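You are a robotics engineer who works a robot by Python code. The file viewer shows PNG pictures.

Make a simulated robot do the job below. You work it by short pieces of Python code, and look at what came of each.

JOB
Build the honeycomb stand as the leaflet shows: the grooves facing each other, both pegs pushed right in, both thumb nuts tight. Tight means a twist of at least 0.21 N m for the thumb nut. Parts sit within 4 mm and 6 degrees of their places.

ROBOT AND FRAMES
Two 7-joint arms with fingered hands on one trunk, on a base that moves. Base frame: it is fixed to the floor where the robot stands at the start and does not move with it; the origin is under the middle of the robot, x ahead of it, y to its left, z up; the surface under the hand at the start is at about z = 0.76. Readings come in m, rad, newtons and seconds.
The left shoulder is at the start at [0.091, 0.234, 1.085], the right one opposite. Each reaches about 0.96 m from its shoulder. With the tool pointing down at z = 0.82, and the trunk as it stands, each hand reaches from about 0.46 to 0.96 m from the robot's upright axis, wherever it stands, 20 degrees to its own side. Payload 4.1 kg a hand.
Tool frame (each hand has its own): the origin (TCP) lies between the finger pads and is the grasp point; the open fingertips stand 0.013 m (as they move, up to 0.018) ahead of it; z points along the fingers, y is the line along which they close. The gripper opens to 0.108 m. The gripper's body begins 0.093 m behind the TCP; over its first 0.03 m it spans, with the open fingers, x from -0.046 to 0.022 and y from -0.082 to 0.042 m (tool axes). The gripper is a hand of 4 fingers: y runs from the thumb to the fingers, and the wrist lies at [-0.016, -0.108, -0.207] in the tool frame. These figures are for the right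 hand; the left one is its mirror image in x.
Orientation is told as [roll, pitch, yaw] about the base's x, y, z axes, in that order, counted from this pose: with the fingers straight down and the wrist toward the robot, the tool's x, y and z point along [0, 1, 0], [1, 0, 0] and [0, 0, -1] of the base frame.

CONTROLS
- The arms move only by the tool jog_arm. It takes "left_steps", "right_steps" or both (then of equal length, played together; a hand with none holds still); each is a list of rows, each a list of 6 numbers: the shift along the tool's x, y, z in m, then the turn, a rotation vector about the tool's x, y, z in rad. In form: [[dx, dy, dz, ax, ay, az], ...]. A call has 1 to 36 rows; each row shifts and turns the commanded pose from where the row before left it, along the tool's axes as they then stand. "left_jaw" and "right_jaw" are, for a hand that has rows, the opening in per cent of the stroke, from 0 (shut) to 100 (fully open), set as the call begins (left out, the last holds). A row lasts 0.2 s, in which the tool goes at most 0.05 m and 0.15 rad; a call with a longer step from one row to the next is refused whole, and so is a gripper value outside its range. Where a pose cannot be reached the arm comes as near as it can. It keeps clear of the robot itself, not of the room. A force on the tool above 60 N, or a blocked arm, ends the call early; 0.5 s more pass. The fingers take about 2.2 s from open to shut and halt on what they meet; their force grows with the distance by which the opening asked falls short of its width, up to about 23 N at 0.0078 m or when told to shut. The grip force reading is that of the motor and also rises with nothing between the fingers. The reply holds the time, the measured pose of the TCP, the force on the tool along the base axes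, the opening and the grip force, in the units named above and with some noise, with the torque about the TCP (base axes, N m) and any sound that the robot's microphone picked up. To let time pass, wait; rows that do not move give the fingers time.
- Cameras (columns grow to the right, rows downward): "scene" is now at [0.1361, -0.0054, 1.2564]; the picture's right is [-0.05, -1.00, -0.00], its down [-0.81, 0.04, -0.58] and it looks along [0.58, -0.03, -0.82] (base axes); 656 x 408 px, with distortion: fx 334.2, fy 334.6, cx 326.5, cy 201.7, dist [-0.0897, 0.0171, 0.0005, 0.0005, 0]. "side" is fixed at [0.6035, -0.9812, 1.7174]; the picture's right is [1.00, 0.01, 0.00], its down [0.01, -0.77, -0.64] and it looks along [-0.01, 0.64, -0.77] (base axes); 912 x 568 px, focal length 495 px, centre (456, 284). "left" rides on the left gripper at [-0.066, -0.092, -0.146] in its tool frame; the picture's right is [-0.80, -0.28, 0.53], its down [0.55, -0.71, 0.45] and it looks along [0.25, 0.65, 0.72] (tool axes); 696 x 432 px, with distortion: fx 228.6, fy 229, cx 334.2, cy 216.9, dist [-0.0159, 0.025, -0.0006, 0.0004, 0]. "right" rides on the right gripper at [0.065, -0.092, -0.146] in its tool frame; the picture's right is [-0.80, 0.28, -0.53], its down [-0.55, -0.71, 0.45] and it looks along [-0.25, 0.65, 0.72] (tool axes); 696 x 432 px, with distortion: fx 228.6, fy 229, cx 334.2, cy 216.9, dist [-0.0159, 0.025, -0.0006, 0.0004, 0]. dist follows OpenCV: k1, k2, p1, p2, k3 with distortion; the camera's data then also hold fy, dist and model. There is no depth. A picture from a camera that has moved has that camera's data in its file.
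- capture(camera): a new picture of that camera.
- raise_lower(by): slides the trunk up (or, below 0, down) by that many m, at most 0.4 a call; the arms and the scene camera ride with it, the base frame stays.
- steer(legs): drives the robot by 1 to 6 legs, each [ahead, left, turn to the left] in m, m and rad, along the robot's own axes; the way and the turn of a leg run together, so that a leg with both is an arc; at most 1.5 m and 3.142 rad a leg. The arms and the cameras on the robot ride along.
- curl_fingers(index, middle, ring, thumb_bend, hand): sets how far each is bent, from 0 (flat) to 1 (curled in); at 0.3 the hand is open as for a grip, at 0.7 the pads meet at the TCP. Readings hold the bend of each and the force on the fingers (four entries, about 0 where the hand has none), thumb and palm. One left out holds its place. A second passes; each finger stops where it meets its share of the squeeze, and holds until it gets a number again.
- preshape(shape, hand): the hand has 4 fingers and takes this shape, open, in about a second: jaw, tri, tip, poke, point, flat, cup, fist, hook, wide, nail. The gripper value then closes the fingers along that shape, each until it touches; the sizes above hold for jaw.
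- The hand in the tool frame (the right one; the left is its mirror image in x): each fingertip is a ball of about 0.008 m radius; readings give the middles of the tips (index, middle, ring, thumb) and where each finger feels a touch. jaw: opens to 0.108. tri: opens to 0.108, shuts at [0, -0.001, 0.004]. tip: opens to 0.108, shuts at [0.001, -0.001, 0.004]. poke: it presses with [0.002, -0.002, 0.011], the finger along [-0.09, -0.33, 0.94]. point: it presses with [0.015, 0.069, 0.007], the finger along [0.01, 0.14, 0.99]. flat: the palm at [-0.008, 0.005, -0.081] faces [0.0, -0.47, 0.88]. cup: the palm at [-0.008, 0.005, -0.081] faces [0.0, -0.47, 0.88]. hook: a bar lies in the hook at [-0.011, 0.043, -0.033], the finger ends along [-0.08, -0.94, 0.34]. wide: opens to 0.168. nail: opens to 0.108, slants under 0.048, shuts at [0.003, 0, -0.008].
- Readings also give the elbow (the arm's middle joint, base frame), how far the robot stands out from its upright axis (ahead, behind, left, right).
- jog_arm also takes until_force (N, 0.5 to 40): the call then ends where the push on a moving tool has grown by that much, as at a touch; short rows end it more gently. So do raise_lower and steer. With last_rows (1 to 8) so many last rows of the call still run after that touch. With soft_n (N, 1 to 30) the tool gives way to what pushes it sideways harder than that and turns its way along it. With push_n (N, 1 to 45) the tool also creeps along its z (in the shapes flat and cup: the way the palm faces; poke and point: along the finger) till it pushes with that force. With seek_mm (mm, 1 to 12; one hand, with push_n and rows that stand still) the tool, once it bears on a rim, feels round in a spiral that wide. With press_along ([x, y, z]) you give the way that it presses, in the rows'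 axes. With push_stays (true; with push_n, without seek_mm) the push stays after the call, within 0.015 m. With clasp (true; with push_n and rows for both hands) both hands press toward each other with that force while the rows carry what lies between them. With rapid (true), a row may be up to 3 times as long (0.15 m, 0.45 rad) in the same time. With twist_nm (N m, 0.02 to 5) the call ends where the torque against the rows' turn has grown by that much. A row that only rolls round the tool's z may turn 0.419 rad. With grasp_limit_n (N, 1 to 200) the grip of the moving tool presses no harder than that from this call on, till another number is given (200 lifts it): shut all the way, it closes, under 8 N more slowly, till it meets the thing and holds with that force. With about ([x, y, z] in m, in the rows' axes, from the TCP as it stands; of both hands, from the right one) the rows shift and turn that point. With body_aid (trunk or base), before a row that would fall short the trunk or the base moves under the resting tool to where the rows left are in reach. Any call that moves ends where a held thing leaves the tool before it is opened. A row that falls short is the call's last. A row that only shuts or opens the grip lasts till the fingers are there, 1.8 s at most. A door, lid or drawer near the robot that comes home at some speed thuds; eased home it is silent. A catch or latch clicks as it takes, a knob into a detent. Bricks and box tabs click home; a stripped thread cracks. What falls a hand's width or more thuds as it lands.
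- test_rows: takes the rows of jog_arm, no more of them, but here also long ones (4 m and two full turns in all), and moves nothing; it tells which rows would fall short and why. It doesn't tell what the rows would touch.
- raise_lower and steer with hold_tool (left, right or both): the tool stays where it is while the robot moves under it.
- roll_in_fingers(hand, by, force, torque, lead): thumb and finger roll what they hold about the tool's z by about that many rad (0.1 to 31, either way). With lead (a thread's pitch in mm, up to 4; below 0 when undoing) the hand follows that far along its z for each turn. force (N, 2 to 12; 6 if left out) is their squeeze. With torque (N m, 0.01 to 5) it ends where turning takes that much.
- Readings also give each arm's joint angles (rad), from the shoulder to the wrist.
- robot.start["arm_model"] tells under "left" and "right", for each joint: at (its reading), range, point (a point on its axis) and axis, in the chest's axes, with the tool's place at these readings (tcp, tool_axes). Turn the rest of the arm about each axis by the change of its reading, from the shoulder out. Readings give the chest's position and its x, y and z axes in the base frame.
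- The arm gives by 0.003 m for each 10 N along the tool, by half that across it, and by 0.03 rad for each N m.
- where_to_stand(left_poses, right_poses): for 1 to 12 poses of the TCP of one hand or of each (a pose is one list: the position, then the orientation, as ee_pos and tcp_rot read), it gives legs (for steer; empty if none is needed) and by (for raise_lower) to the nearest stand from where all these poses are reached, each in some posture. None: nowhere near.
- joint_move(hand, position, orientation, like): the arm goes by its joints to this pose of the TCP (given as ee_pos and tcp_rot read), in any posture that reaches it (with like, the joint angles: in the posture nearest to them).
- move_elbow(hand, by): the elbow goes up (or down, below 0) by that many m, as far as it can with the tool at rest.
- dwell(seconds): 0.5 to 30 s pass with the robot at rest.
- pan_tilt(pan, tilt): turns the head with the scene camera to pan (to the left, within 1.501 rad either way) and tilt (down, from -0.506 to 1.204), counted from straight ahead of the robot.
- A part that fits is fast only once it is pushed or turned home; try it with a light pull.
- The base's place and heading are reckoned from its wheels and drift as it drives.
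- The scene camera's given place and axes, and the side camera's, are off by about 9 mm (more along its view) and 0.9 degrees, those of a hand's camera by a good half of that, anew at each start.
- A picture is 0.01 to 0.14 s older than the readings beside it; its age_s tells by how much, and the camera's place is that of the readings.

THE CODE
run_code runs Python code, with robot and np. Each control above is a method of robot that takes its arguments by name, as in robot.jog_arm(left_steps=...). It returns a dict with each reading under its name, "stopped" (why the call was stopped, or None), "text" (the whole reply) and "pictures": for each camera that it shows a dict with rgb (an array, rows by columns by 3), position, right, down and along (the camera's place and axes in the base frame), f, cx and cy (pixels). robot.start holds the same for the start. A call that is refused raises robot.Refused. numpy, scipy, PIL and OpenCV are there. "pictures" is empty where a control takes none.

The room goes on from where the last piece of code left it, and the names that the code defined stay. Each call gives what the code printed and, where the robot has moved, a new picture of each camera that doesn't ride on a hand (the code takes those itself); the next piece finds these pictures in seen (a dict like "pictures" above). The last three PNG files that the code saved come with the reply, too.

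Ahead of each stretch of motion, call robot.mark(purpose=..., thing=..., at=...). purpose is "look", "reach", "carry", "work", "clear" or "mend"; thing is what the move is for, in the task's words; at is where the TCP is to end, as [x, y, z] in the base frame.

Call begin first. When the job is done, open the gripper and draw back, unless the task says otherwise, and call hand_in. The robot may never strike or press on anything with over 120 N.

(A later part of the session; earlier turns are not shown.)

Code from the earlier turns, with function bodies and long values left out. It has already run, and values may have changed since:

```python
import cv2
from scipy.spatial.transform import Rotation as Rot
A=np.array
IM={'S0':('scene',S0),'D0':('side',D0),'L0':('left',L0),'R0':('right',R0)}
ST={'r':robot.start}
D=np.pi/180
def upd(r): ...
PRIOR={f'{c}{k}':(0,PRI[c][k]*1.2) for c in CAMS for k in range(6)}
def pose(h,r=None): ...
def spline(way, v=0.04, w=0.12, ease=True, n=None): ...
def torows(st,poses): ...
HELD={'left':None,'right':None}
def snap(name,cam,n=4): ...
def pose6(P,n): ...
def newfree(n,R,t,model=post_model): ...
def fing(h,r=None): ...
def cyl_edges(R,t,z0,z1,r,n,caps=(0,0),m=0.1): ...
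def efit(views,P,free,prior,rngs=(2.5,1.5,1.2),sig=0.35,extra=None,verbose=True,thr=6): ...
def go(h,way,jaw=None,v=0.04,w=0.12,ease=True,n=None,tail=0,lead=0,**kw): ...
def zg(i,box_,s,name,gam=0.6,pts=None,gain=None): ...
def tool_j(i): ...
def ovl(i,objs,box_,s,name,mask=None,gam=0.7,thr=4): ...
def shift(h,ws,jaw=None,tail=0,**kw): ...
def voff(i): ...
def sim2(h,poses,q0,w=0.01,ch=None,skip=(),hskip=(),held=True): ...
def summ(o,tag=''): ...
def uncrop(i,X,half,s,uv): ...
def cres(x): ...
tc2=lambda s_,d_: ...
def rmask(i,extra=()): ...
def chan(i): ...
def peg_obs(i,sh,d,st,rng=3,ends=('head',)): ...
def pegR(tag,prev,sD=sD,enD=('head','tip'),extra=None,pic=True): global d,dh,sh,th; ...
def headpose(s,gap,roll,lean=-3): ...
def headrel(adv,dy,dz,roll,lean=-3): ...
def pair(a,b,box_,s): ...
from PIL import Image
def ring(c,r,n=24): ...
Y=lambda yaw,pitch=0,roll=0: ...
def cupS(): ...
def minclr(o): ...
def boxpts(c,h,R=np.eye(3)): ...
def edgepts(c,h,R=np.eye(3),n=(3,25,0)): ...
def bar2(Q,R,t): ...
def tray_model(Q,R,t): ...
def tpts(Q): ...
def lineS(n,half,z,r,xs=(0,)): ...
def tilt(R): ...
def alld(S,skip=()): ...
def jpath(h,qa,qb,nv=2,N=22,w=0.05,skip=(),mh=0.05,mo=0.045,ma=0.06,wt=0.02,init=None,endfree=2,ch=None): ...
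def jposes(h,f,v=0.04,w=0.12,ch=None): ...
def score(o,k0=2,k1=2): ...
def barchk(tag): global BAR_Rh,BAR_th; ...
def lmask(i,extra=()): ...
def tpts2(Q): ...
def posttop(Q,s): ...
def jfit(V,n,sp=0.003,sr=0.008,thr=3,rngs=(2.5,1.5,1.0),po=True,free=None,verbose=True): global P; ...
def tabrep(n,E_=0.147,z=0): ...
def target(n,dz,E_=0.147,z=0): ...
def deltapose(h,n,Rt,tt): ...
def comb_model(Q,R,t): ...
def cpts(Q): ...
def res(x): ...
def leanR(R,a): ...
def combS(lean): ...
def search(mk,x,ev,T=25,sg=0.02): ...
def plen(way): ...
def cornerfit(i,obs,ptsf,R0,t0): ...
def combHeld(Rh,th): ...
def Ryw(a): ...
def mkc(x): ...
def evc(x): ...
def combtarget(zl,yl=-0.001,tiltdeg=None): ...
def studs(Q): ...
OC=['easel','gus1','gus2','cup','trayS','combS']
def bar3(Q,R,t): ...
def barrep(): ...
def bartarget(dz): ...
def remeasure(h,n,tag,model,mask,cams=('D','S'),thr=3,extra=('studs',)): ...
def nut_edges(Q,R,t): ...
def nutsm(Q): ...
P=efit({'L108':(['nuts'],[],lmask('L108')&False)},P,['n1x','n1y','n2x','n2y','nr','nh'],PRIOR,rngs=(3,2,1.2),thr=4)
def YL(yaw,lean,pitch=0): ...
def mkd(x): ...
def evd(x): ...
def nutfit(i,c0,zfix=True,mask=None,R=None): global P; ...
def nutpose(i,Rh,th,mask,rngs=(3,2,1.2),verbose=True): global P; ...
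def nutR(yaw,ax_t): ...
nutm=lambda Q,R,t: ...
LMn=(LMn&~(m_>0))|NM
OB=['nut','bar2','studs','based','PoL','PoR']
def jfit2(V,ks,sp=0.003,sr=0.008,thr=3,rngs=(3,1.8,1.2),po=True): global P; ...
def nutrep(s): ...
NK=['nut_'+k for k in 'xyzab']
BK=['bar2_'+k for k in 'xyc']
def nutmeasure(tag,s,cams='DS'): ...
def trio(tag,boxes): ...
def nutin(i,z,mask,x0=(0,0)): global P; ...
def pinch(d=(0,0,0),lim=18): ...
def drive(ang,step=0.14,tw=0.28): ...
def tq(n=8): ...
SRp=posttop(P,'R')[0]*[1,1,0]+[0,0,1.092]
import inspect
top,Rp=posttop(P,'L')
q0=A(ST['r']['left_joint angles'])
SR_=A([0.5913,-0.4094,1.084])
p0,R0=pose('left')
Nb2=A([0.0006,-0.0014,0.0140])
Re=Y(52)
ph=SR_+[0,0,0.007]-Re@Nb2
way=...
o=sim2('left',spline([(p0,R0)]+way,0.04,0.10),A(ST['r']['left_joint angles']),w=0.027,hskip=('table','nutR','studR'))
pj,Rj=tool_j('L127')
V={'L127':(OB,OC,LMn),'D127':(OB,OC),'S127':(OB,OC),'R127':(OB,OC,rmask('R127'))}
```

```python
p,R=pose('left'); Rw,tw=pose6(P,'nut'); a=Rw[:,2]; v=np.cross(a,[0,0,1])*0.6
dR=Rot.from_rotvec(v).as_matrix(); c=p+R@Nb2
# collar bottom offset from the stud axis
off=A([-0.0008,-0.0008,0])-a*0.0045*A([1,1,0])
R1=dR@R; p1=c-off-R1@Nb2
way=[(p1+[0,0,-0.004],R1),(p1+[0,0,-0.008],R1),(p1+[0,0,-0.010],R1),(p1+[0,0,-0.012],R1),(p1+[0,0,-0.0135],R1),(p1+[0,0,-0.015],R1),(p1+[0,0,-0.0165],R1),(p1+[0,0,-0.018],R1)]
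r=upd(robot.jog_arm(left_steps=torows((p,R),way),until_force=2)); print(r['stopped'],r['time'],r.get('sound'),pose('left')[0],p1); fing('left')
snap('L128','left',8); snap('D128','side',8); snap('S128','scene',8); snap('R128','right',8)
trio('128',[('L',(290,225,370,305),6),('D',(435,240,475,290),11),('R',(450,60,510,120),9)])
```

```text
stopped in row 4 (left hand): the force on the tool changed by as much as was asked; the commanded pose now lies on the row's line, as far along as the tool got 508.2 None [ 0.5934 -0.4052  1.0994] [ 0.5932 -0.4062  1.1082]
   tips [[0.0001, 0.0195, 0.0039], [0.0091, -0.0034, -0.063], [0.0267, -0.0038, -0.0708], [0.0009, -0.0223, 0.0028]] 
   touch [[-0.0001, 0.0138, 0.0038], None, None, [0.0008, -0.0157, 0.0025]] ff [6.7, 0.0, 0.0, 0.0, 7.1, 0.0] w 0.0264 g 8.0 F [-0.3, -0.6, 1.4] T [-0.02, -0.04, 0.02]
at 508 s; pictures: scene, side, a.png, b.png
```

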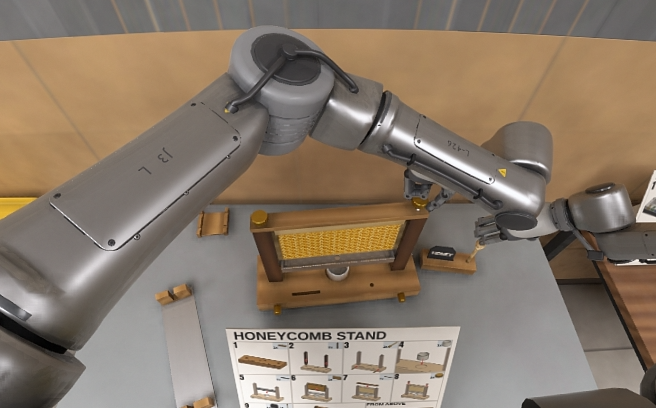

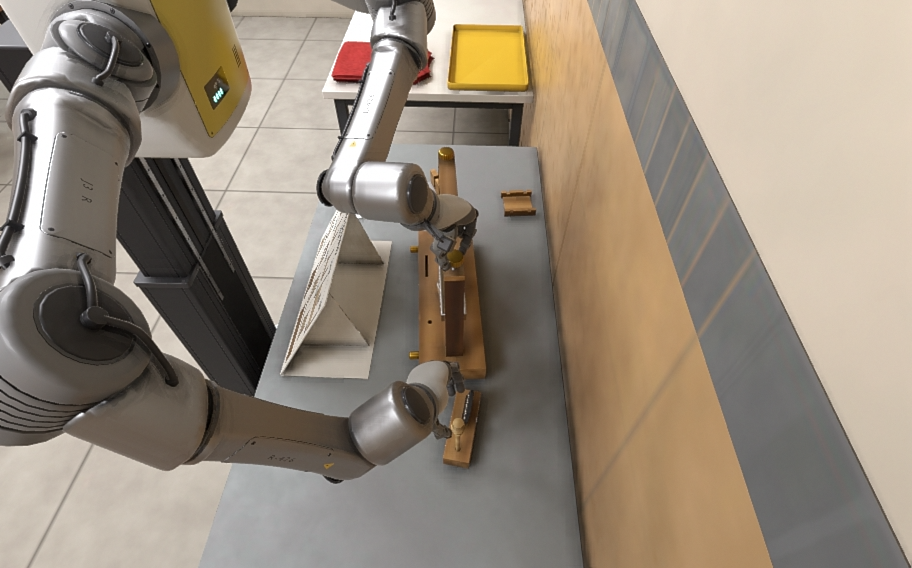

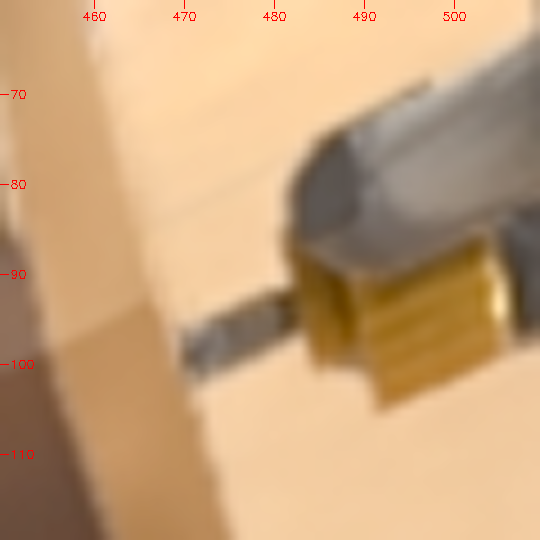

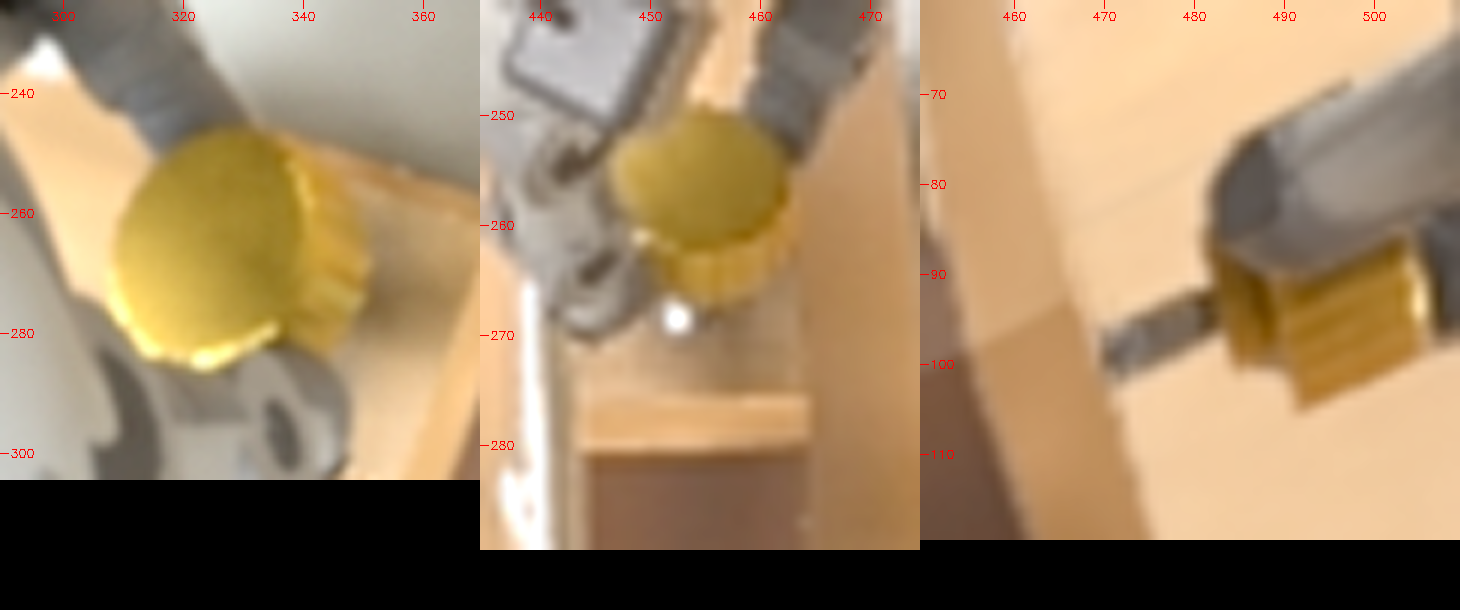

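```python
def nutmeas2(tag,tag0):
    i0='L'+tag0; R,t=pose6(P,'nut'); pj,Rj=tool_j(i0); Rh,th=Rj.T@R,Rj.T@(t-pj)
    for c in 'LDSR':
        for k in range(6): P[f'j{c}{tag}_{k}']=P[f'j{c}{tag0}_{k}']
    pj,Rj=tool_j('L'+tag); newfree('nut',np.eye(3),pj+Rj@th,nutm2); PRIOR['nut_a']=(0,0.05); PRIOR['nut_b']=(0,0.05)
    V={'L'+tag:(OB,OC,LMn),'D'+tag:(OB,OC),'S'+tag:(OB,OC),'R'+tag:(OB,OC,rmask('R'+tag))}
    jfit2(V,NK+BK,rngs=(3,1.8,1.2)); return nutrep('R')
nutm2=nutm
nutmeas2('128','127')
ovl('L128',OB,(270,210,400,320),6,'a1.png',mask=LMn); ovl('R128',OB,(450,65,520,120),12,'a2.png',mask=rmask('R128')); ovl('S128',OB,(395,180,445,225),14,'a3.png')
```

```text
{'L128': (262, 0.15), 'D128': (326, 0.15), 'S128': (545, 0.16), 'R128': (580, 0.19)}
nut_x=0.5919(0.4) nut_y=-0.4079(0.4) nut_z=1.0905(0.2) nut_a=-0.0452(10.2) nut_b=-0.0198(9.1) bar2_x=0.5812(0.4) bar2_y=-0.2480(0.4) bar2_c=0.0019(1.0) PoLdx=0.0003(0.2) PoLdy=0.0006(0.2) PoLda=-0.0027(1.8) PoLdb=0.0007(1.6) PoLdc=-0.0042(3.5) PoRdx=0.0007(0.1) PoRdy=0.0001(0.2) PoRda=-0.0058(1.5) PoRdb=0.0012(1.4) PoRdc=-0.0055(2.8)
{'L128': [-2.3, -1.6, 1.2, -3.8, -1.5, 0.8], 'D128': [3.5, -0.7, -2.0, -0.6, -2.9, 0.5], 'S128': [-3.8, -0.6, 1.5, -0.3, 3.7, -2.3], 'R128': [-0.8, -0.1, 1.3, 3.3, 1.9, -0.7]}
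  nut base - stud tip (world mm) [-0.05 -0.01  6.58] axis [-0.02   0.045  0.999]
at 508 s; pictures: a1.png, a2.png, a3.png
```

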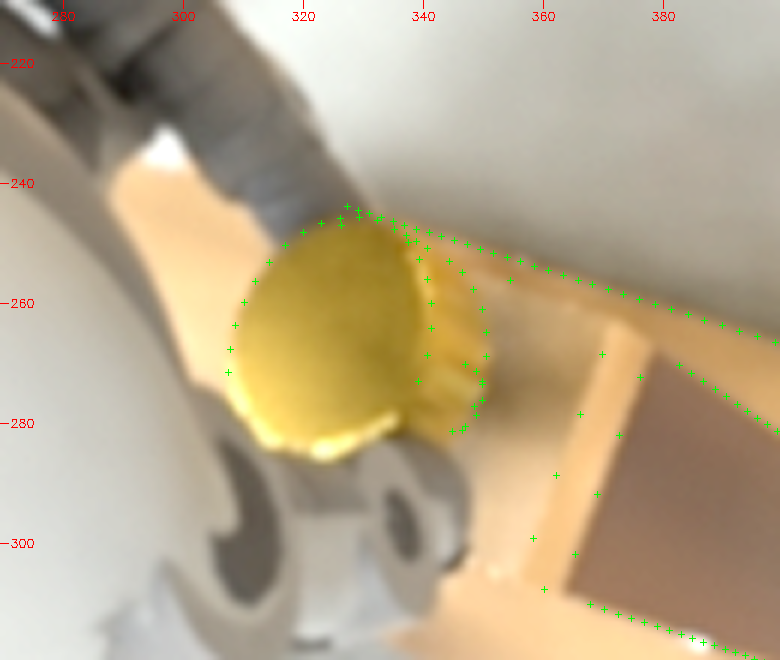

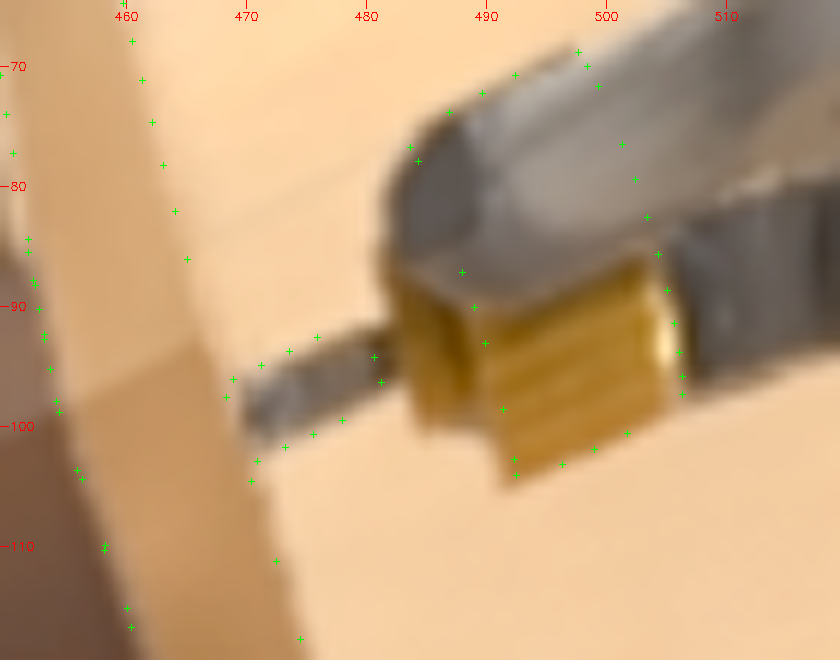

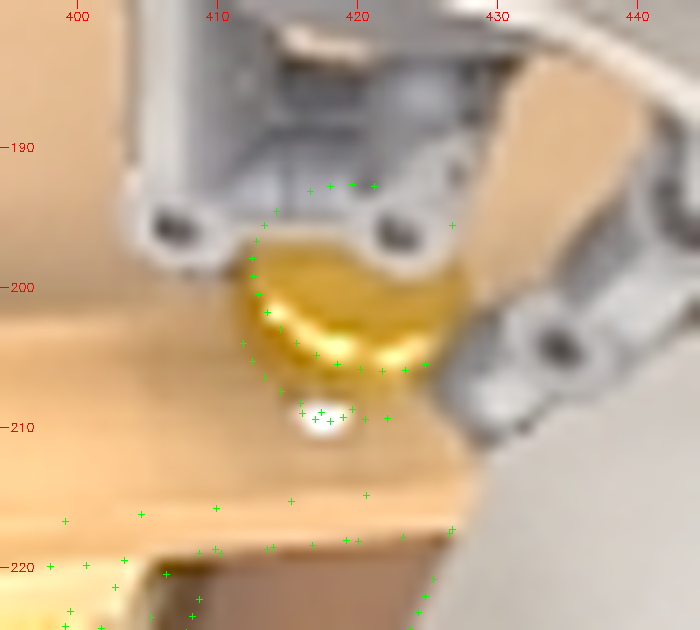

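```python
def pmask(i,polys,base=None):
    h,w=IM[i][1]['rgb'].shape[:2]; m=np.zeros((h,w),np.uint8)
    for pl in polys: cv2.fillPoly(m,[np.round(A(pl)).astype(np.int32)],1)
    m=m>0
    return m if base is None else (m|base)
print(LMn.dtype,LMn.shape,LMn[350,200],LMn[100,600])
zg('S127',(395,180,445,225),12,'a1.png',gam=0.7); zg('S128',(395,180,445,225),12,'a2.png',gam=0.7)
Image.fromarray(np.hstack([np.array(Image.open('a1.png')),np.array(Image.open('a2.png'))])).save('a1.png')
zg('L127',(295,230,385,315),9,'a2.png',gam=0.8); zg('L128',(295,230,385,315),9,'a3.png',gam=0.8)
```

```text
bool (432, 696) False False
at 508 s; pictures: a1.png, a2.png, a3.png
```

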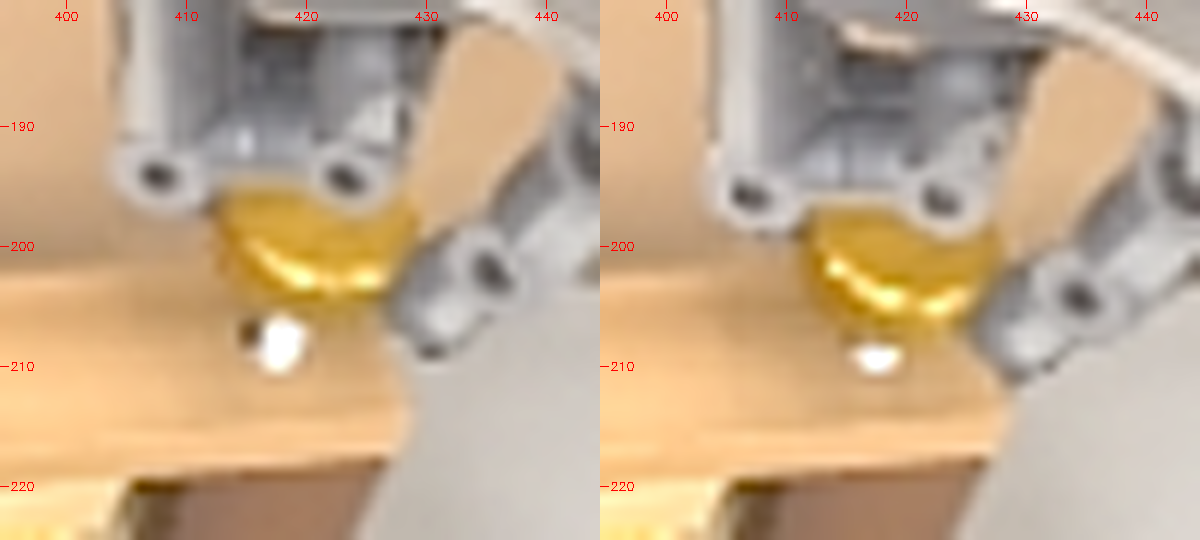

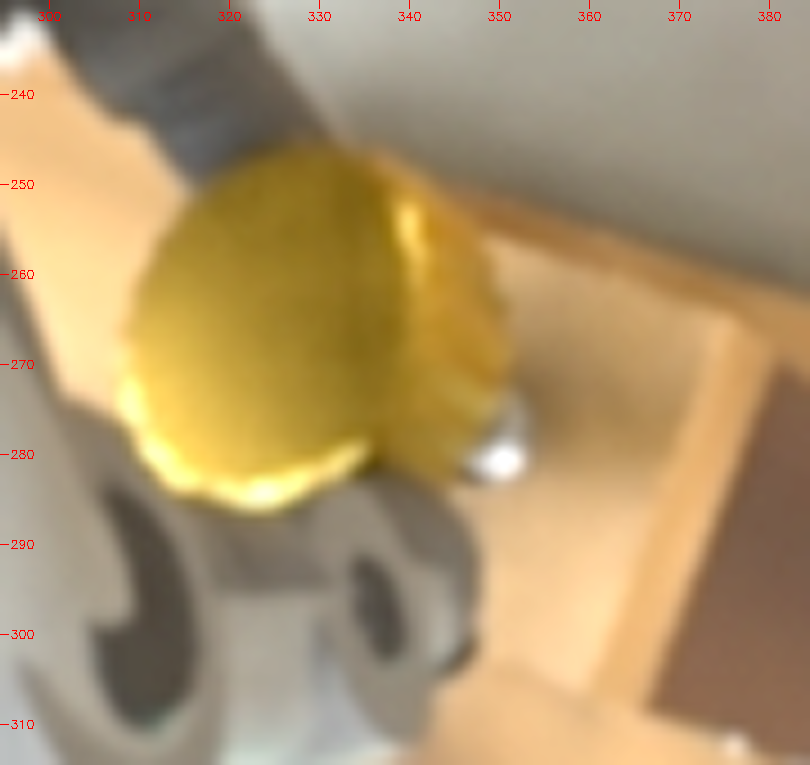

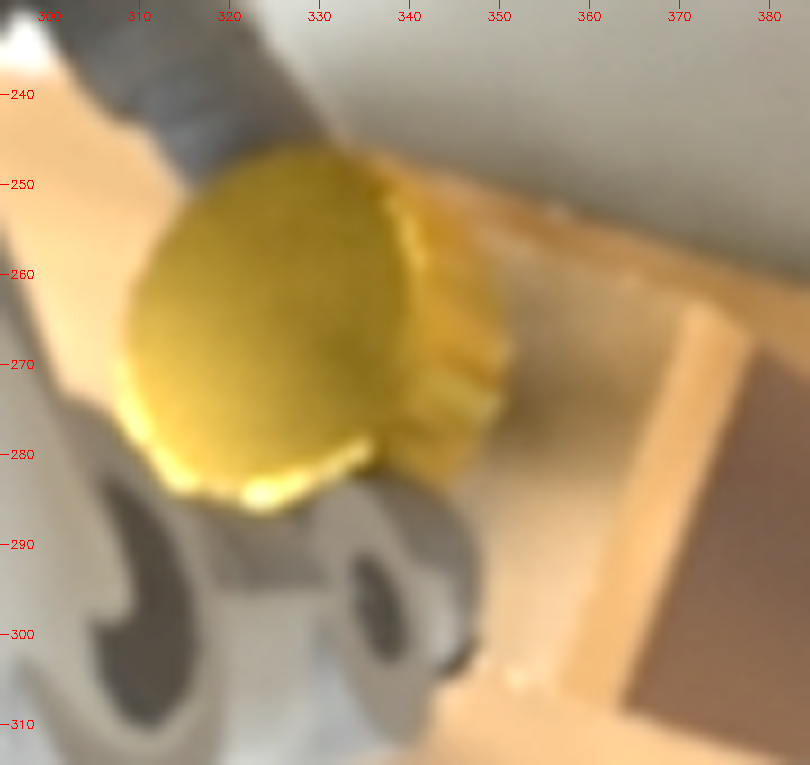

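```python
p,R=pose('left')
r=shift('left',[[-0.0001,-0.0005,0]]*3,tail=7,push_n=2.5); print(pose('left')[0],r['time']); fing('left')
snap('L129','left',8); snap('D129','side',8); snap('S129','scene',8); snap('R129','right',8)
trio('129',[('L',(290,225,370,305),6),('S',(398,180,443,225),11),('R',(450,60,510,120),9)])
```

```text
shift left moved [ 1.4 -2.9 -6. ] stopped None F [-0.19, -0.22, -0.9] T [0.01, 0.02, 0.0] w 0.0266 
[ 0.5948 -0.4081  1.0934] 510.7
   tips [[0.0008, 0.018, 0.0038], [0.0091, -0.0034, -0.063], [0.0267, -0.0038, -0.0708], [0.0009, -0.0223, 0.0028]] 
   touch [[0.0003, 0.0142, 0.0039], None, None, [0.0011, -0.0175, 0.0034]] ff [6.4, 0.1, 0.1, 0.1, 6.9, 0.1] w 0.0266 g 7.8 F [-0.19, -0.22, -0.9] T [0.01, 0.02, 0.0]
at 511 s; pictures: scene, side, a.png, b.png
```

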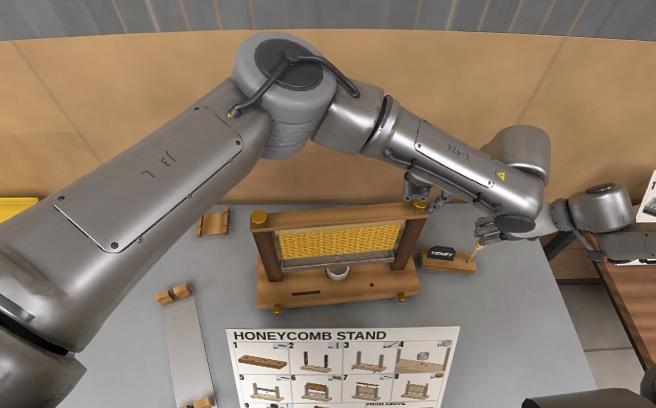

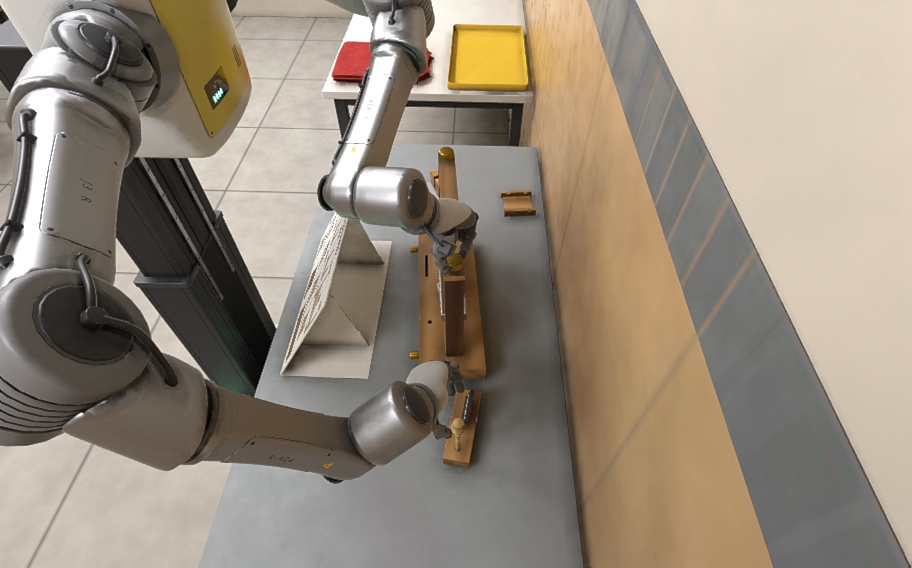

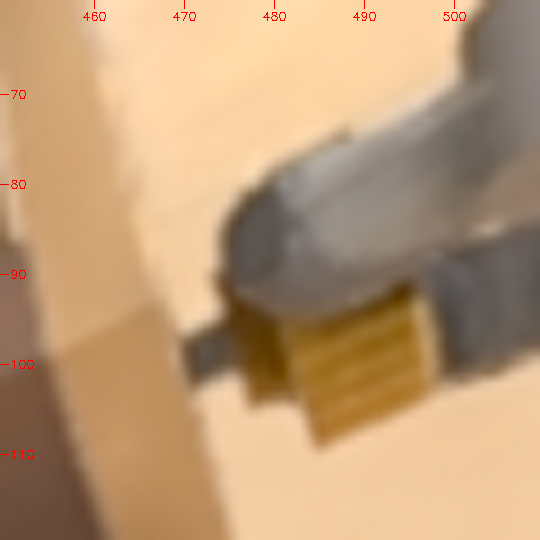

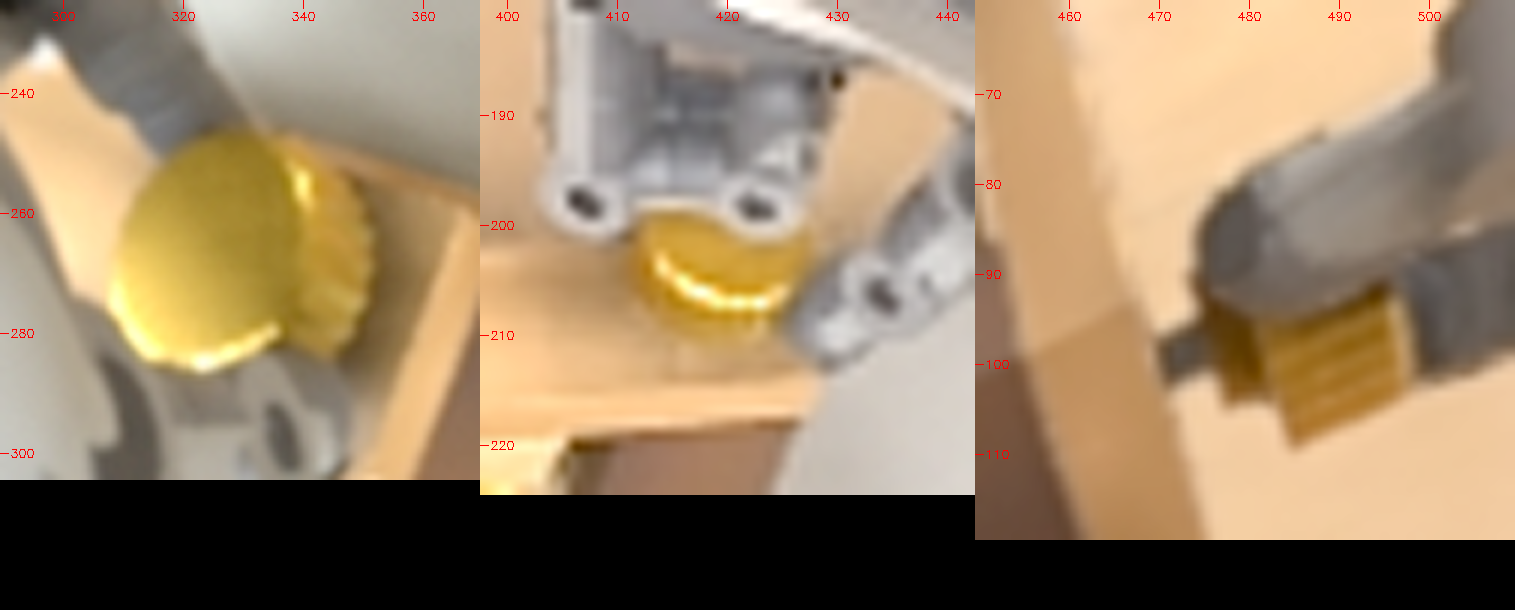

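```python
p,R=pose('left'); ct=A([0.0007,-0.0014,0.006]); c=p+R@ct; y0=ST['r']['left_tcp_rot'][2]/D
print('c',c,'yaw',y0, ST['r']['left_tcp_rot'])
robot.mark(purpose='work',thing='second thumb nut',at=[float(c[0]),float(c[1]),1.088])
E0=Y(y0).T@R; e0=Rot.from_matrix(E0).as_rotvec(); n=16; ps=[]
for k in range(1,n+1):
    u=k/n; Rk=Y(y0+(-68-y0)*u)@Rot.from_rotvec(e0*max(0,1-2*u)).as_matrix(); ps.append((c-Rk@ct-[0,0,0.0004*u],Rk))
r=upd(robot.jog_arm(left_steps=torows((p,R),ps),push_n=2,twist_nm=0.2)); TURN=(y0*D-r['left_tcp_rot'][2])
print(r['stopped'],r['time'],r.get('sound'),'turned',TURN,r['left_ee_pos'],r['left_tcp_rot'],r['left_joint angles']); fing('left')
snap('L130','left',8); snap('D130','side',8); snap('S130','scene',8); snap('R130','right',8)
trio('130',[('L',(290,225,370,305),6),('D',(435,240,475,290),11),('R',(450,60,510,120),9)])
```

```text
c [ 0.5933 -0.4086  1.0874] yaw 51.79538467982642 [0.019, -0.014, 0.904]
None 514.4 None turned 2.089 [0.5919, -0.4095, 1.0927] [0.007, -0.004, -1.185] [1.717, 0.29, -1.948, 1.784, 0.7, -0.478, 1.311]
   tips [[-0.001, 0.0172, 0.0059], [0.0089, -0.0032, -0.0643], [0.0267, -0.0038, -0.0708], [0.0009, -0.0223, 0.0028]] 
   touch [[-0.0013, 0.0139, 0.0052], None, None, [0.0015, -0.0172, 0.0031]] ff [6.3, 0.0, 0.0, 0.0, 6.9, 0.0] w 0.0256 g 7.7 F [0.2, 1.7, 0.8] T [-0.02, 0.0, 0.04]
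at 514 s; pictures: scene, side, a.png, b.png
```

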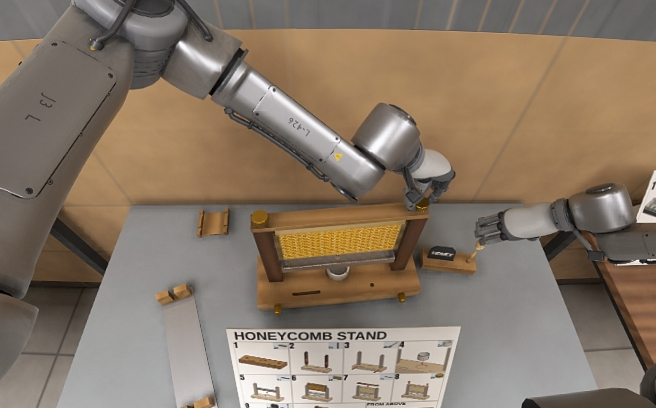

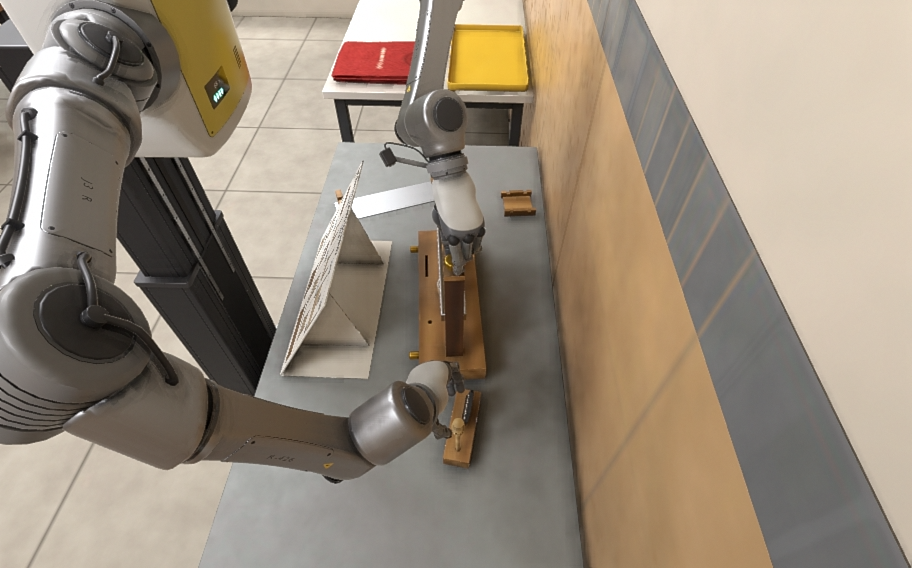

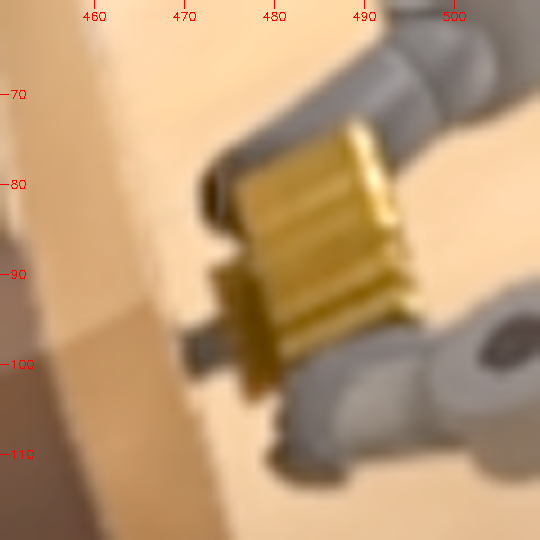

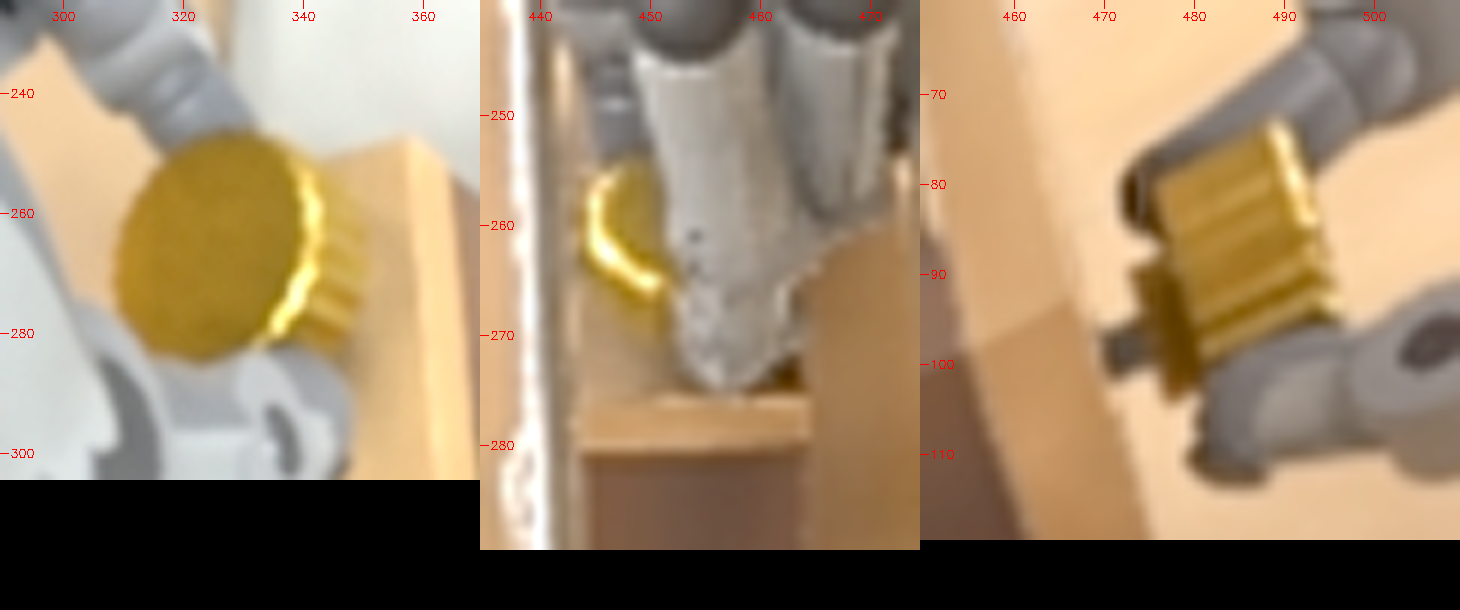

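```python
YA,YB=52,-68
cA=A([0.5931,-0.4086]); cB=A([0.5921,-0.4076]); ct=A([0.0005,-0.0012,0])
ZT=1.0932
def npose(u,z,ya=YA,yb=YB):
    Rk=Y(ya+(yb-ya)*u); uu=(ya+(yb-ya)*u-YA)/(YB-YA); c=cA+(cB-cA)*uu; return (A([c[0],c[1],z])-Rk@ct,Rk)
def stroke(tw=0.25,lim=14,step=0.14):
    global TURN,ZT
    y=ST['r']['left_tcp_rot'][2]; ang=YA*D-y; n=int(np.ceil(ang/0.32)); wt=np.ones(n+1); wt[0]=wt[-1]=0.5; wt/=wt.sum()
    r=upd(robot.jog_arm(left_steps=[[0.]*6]*2+[[0,0,0,0,0,-float(ang*w)] for w in wt],left_jaw=39))
    if r['stopped']: print('return stopped',r['stopped']); return r
    st=pose('left'); dz=0.00125*(YA-YB)/360; n=int(np.ceil((YA-YB)*D/step))
    ps=[npose(0,ZT)]*3+[npose(k/n,ZT-dz*k/n) for k in range(1,n+1)]
    e=(st[0]-ps[0][0])*1e3
    r=upd(robot.jog_arm(left_steps=torows(st,ps),left_jaw=0,grasp_limit_n=lim,twist_nm=tw))
    a=YA*D-r['left_tcp_rot'][2]; TURN+=a; ZT-=0.00125*a/2/np.pi
    print('t',r['time'],'e',np.round(e,1),'turn %.2f tot %.1f'%(a,TURN),r['stopped'],r.get('sound',''),r['left_ee_pos'],'F',r['left_force'],'T',r['left_ft_torque'],'\n    q',r['left_joint angles'],'touch',r['left_touch'][0],r['left_touch'][3],'g',r['left_grasp_force'])
    return r
for k in range(3):
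    r=stroke()
    if r['stopped'] or np.linalg.norm(r['left_force'])>6: break
snap('L131','left',8); snap('D131','side',8); snap('R131','right',8)
trio('131',[('L',(290,225,370,305),6),('D',(435,240,475,290),11),('R',(450,60,510,120),9)])
```

```text
t 522.1 e [-2.4 -1.  -2.1] turn 2.09 tot 4.2 None  [0.5926, -0.4108, 1.0926] F [-0.9, 0.7, -0.1] T [-0.01, -0.02, 0.0] 
    q [1.742, 0.281, -1.981, 1.775, 0.681, -0.442, 1.358] touch [-0.0015, 0.0141, 0.0032] [0.001, -0.0163, 0.0026] g 6.2
t 529.5 e [-1.9 -2.5 -0.3] turn 2.09 tot 6.3 None  [0.5918, -0.4091, 1.0936] F [-0.1, -1.9, -0.6] T [-0.03, -0.01, 0.05] 
    q [1.733, 0.286, -1.976, 1.78, 0.675, -0.449, 1.36] touch [-0.0002, 0.0141, 0.0044] [0.0009, -0.0169, 0.003] g 14.3
t 537.1 e [-2.1 -1.5  0.8] turn 2.10 tot 8.4 None  [0.5917, -0.4084, 1.0918] F [-0.5, -2.0, 0.6] T [-0.06, 0.01, 0.04] 
    q [1.742, 0.29, -1.984, 1.784, 0.665, -0.433, 1.365] touch [-0.0001, 0.0144, 0.0055] [0.0006, -0.0155, 0.0033] g 13.9
at 537 s; pictures: scene, side, a.png, b.png
```

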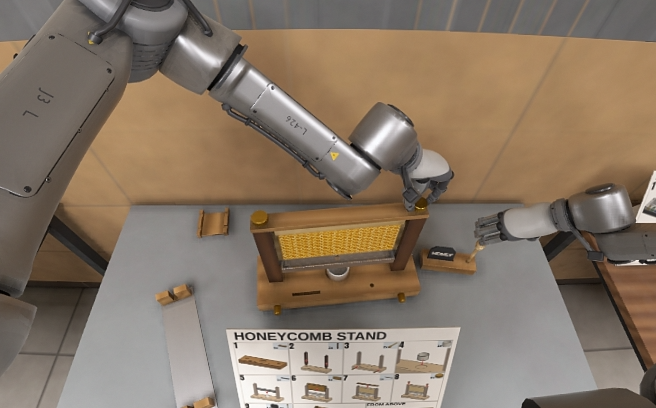

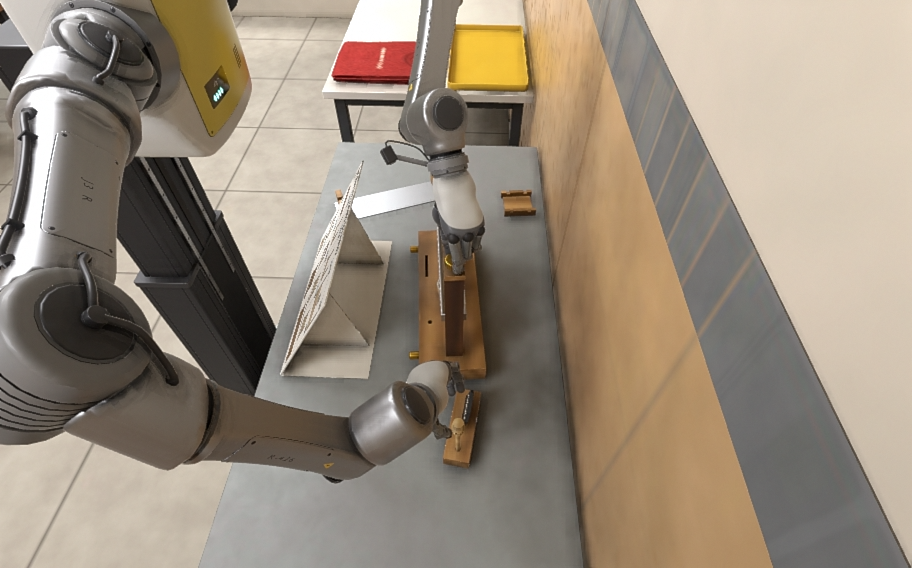

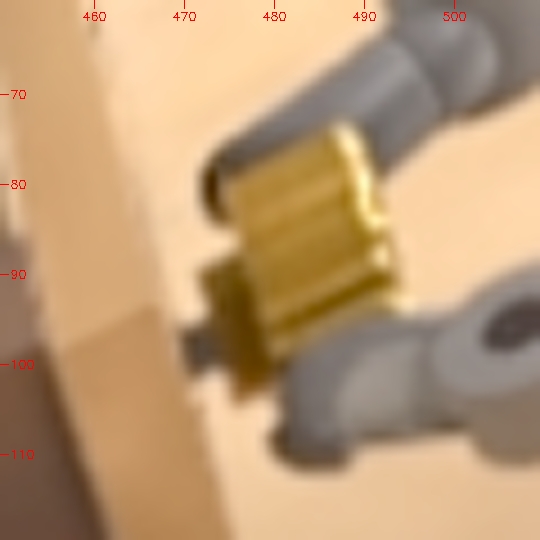

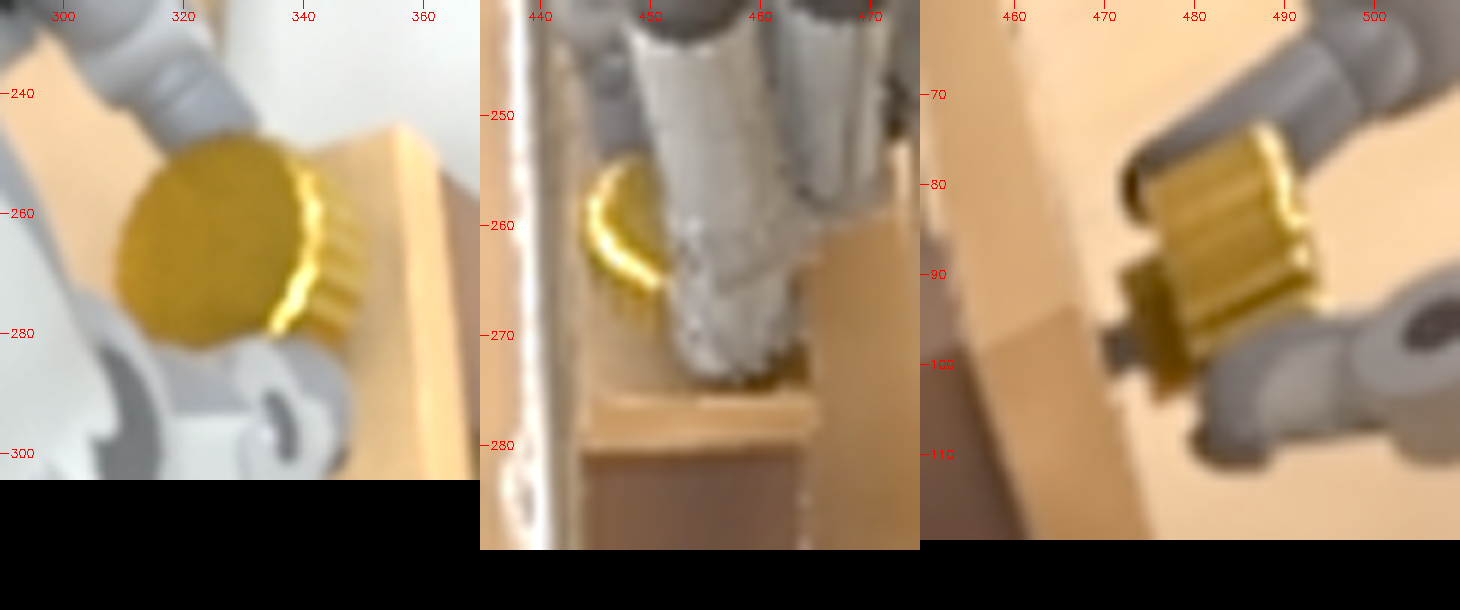

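```python
for k in range(6):
    ZT=max(ZT,1.0902)
    r=stroke()
    if r['stopped'] or np.linalg.norm(r['left_force'])>6: break
snap('L132','left',8); snap('D132','side',8); snap('R132','right',8)
trio('132',[('L',(290,225,370,305),6),('D',(435,240,475,290),11),('R',(450,60,510,120),9)])
```

```text
t 544.9 e [-2.5 -0.2  0.5] turn 2.09 tot 10.5 None  [0.5927, -0.4082, 1.0919] F [-1.4, 0.9, 1.1] T [0.02, 0.01, 0.06] 
    q [1.723, 0.279, -1.986, 1.766, 0.651, -0.438, 1.37] touch [-0.0003, 0.0143, 0.0038] [0.0014, -0.0152, 0.0036] g 14.1
t 552.4 e [-1.9 -0.3  0.5] turn 2.10 tot 12.6 None  [0.5934, -0.4091, 1.0918] F [-1.1, 0.2, 0.4] T [0.02, 0.02, 0.03] 
    q [1.738, 0.276, -1.991, 1.766, 0.674, -0.428, 1.365] touch [-0.001, 0.0141, 0.0044] [0.0025, -0.0172, 0.0027] g 14.1
t 559.7 e [-2.7 -1.8  1.6] turn 2.10 tot 14.7 None  [0.5934, -0.4087, 1.0898] F [-0.3, -1.0, 0.1] T [-0.03, 0.0, 0.03] 
    q [1.717, 0.278, -1.986, 1.766, 0.648, -0.449, 1.367] touch [-0.0006, 0.0145, 0.0043] [0.0013, -0.0167, 0.0027] g 13.8
t 567.3 e [-1.5 -0.9  0.2] turn 2.10 tot 16.8 None  [0.5909, -0.4081, 1.0898] F [-0.3, 0.6, -0.5] T [0.02, -0.05, 0.06] 
    q [1.696, 0.279, -1.962, 1.766, 0.682, -0.468, 1.309] touch [0.0005, 0.0136, 0.0043] [0.0015, -0.016, 0.0031] g 13.9
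t 574.9 e [-3.8  0.2 -0.2] turn 2.10 tot 18.9 None  [0.591, -0.4083, 1.0896] F [-1.2, 2.2, -0.5] T [-0.02, 0.04, 0.04] 
    q [1.726, 0.271, -1.998, 1.759, 0.642, -0.435, 1.384] touch [-0.0007, 0.0141, 0.0042] [0.0028, -0.0164, 0.0033] g 14.1
t 582.6 e [-1.3 -1.4  0.2] turn 2.10 tot 21.0 None  [0.5925, -0.4082, 1.0902] F [-1.6, 1.4, -1.3] T [-0.03, 0.02, 0.05] 
    q [1.7, 0.283, -1.958, 1.772, 0.681, -0.469, 1.311] touch [0.0011, 0.013, 0.0039] [0.0005, -0.0177, 0.003] g 8.1
at 583 s; pictures: scene, side, a.png, b.png
```

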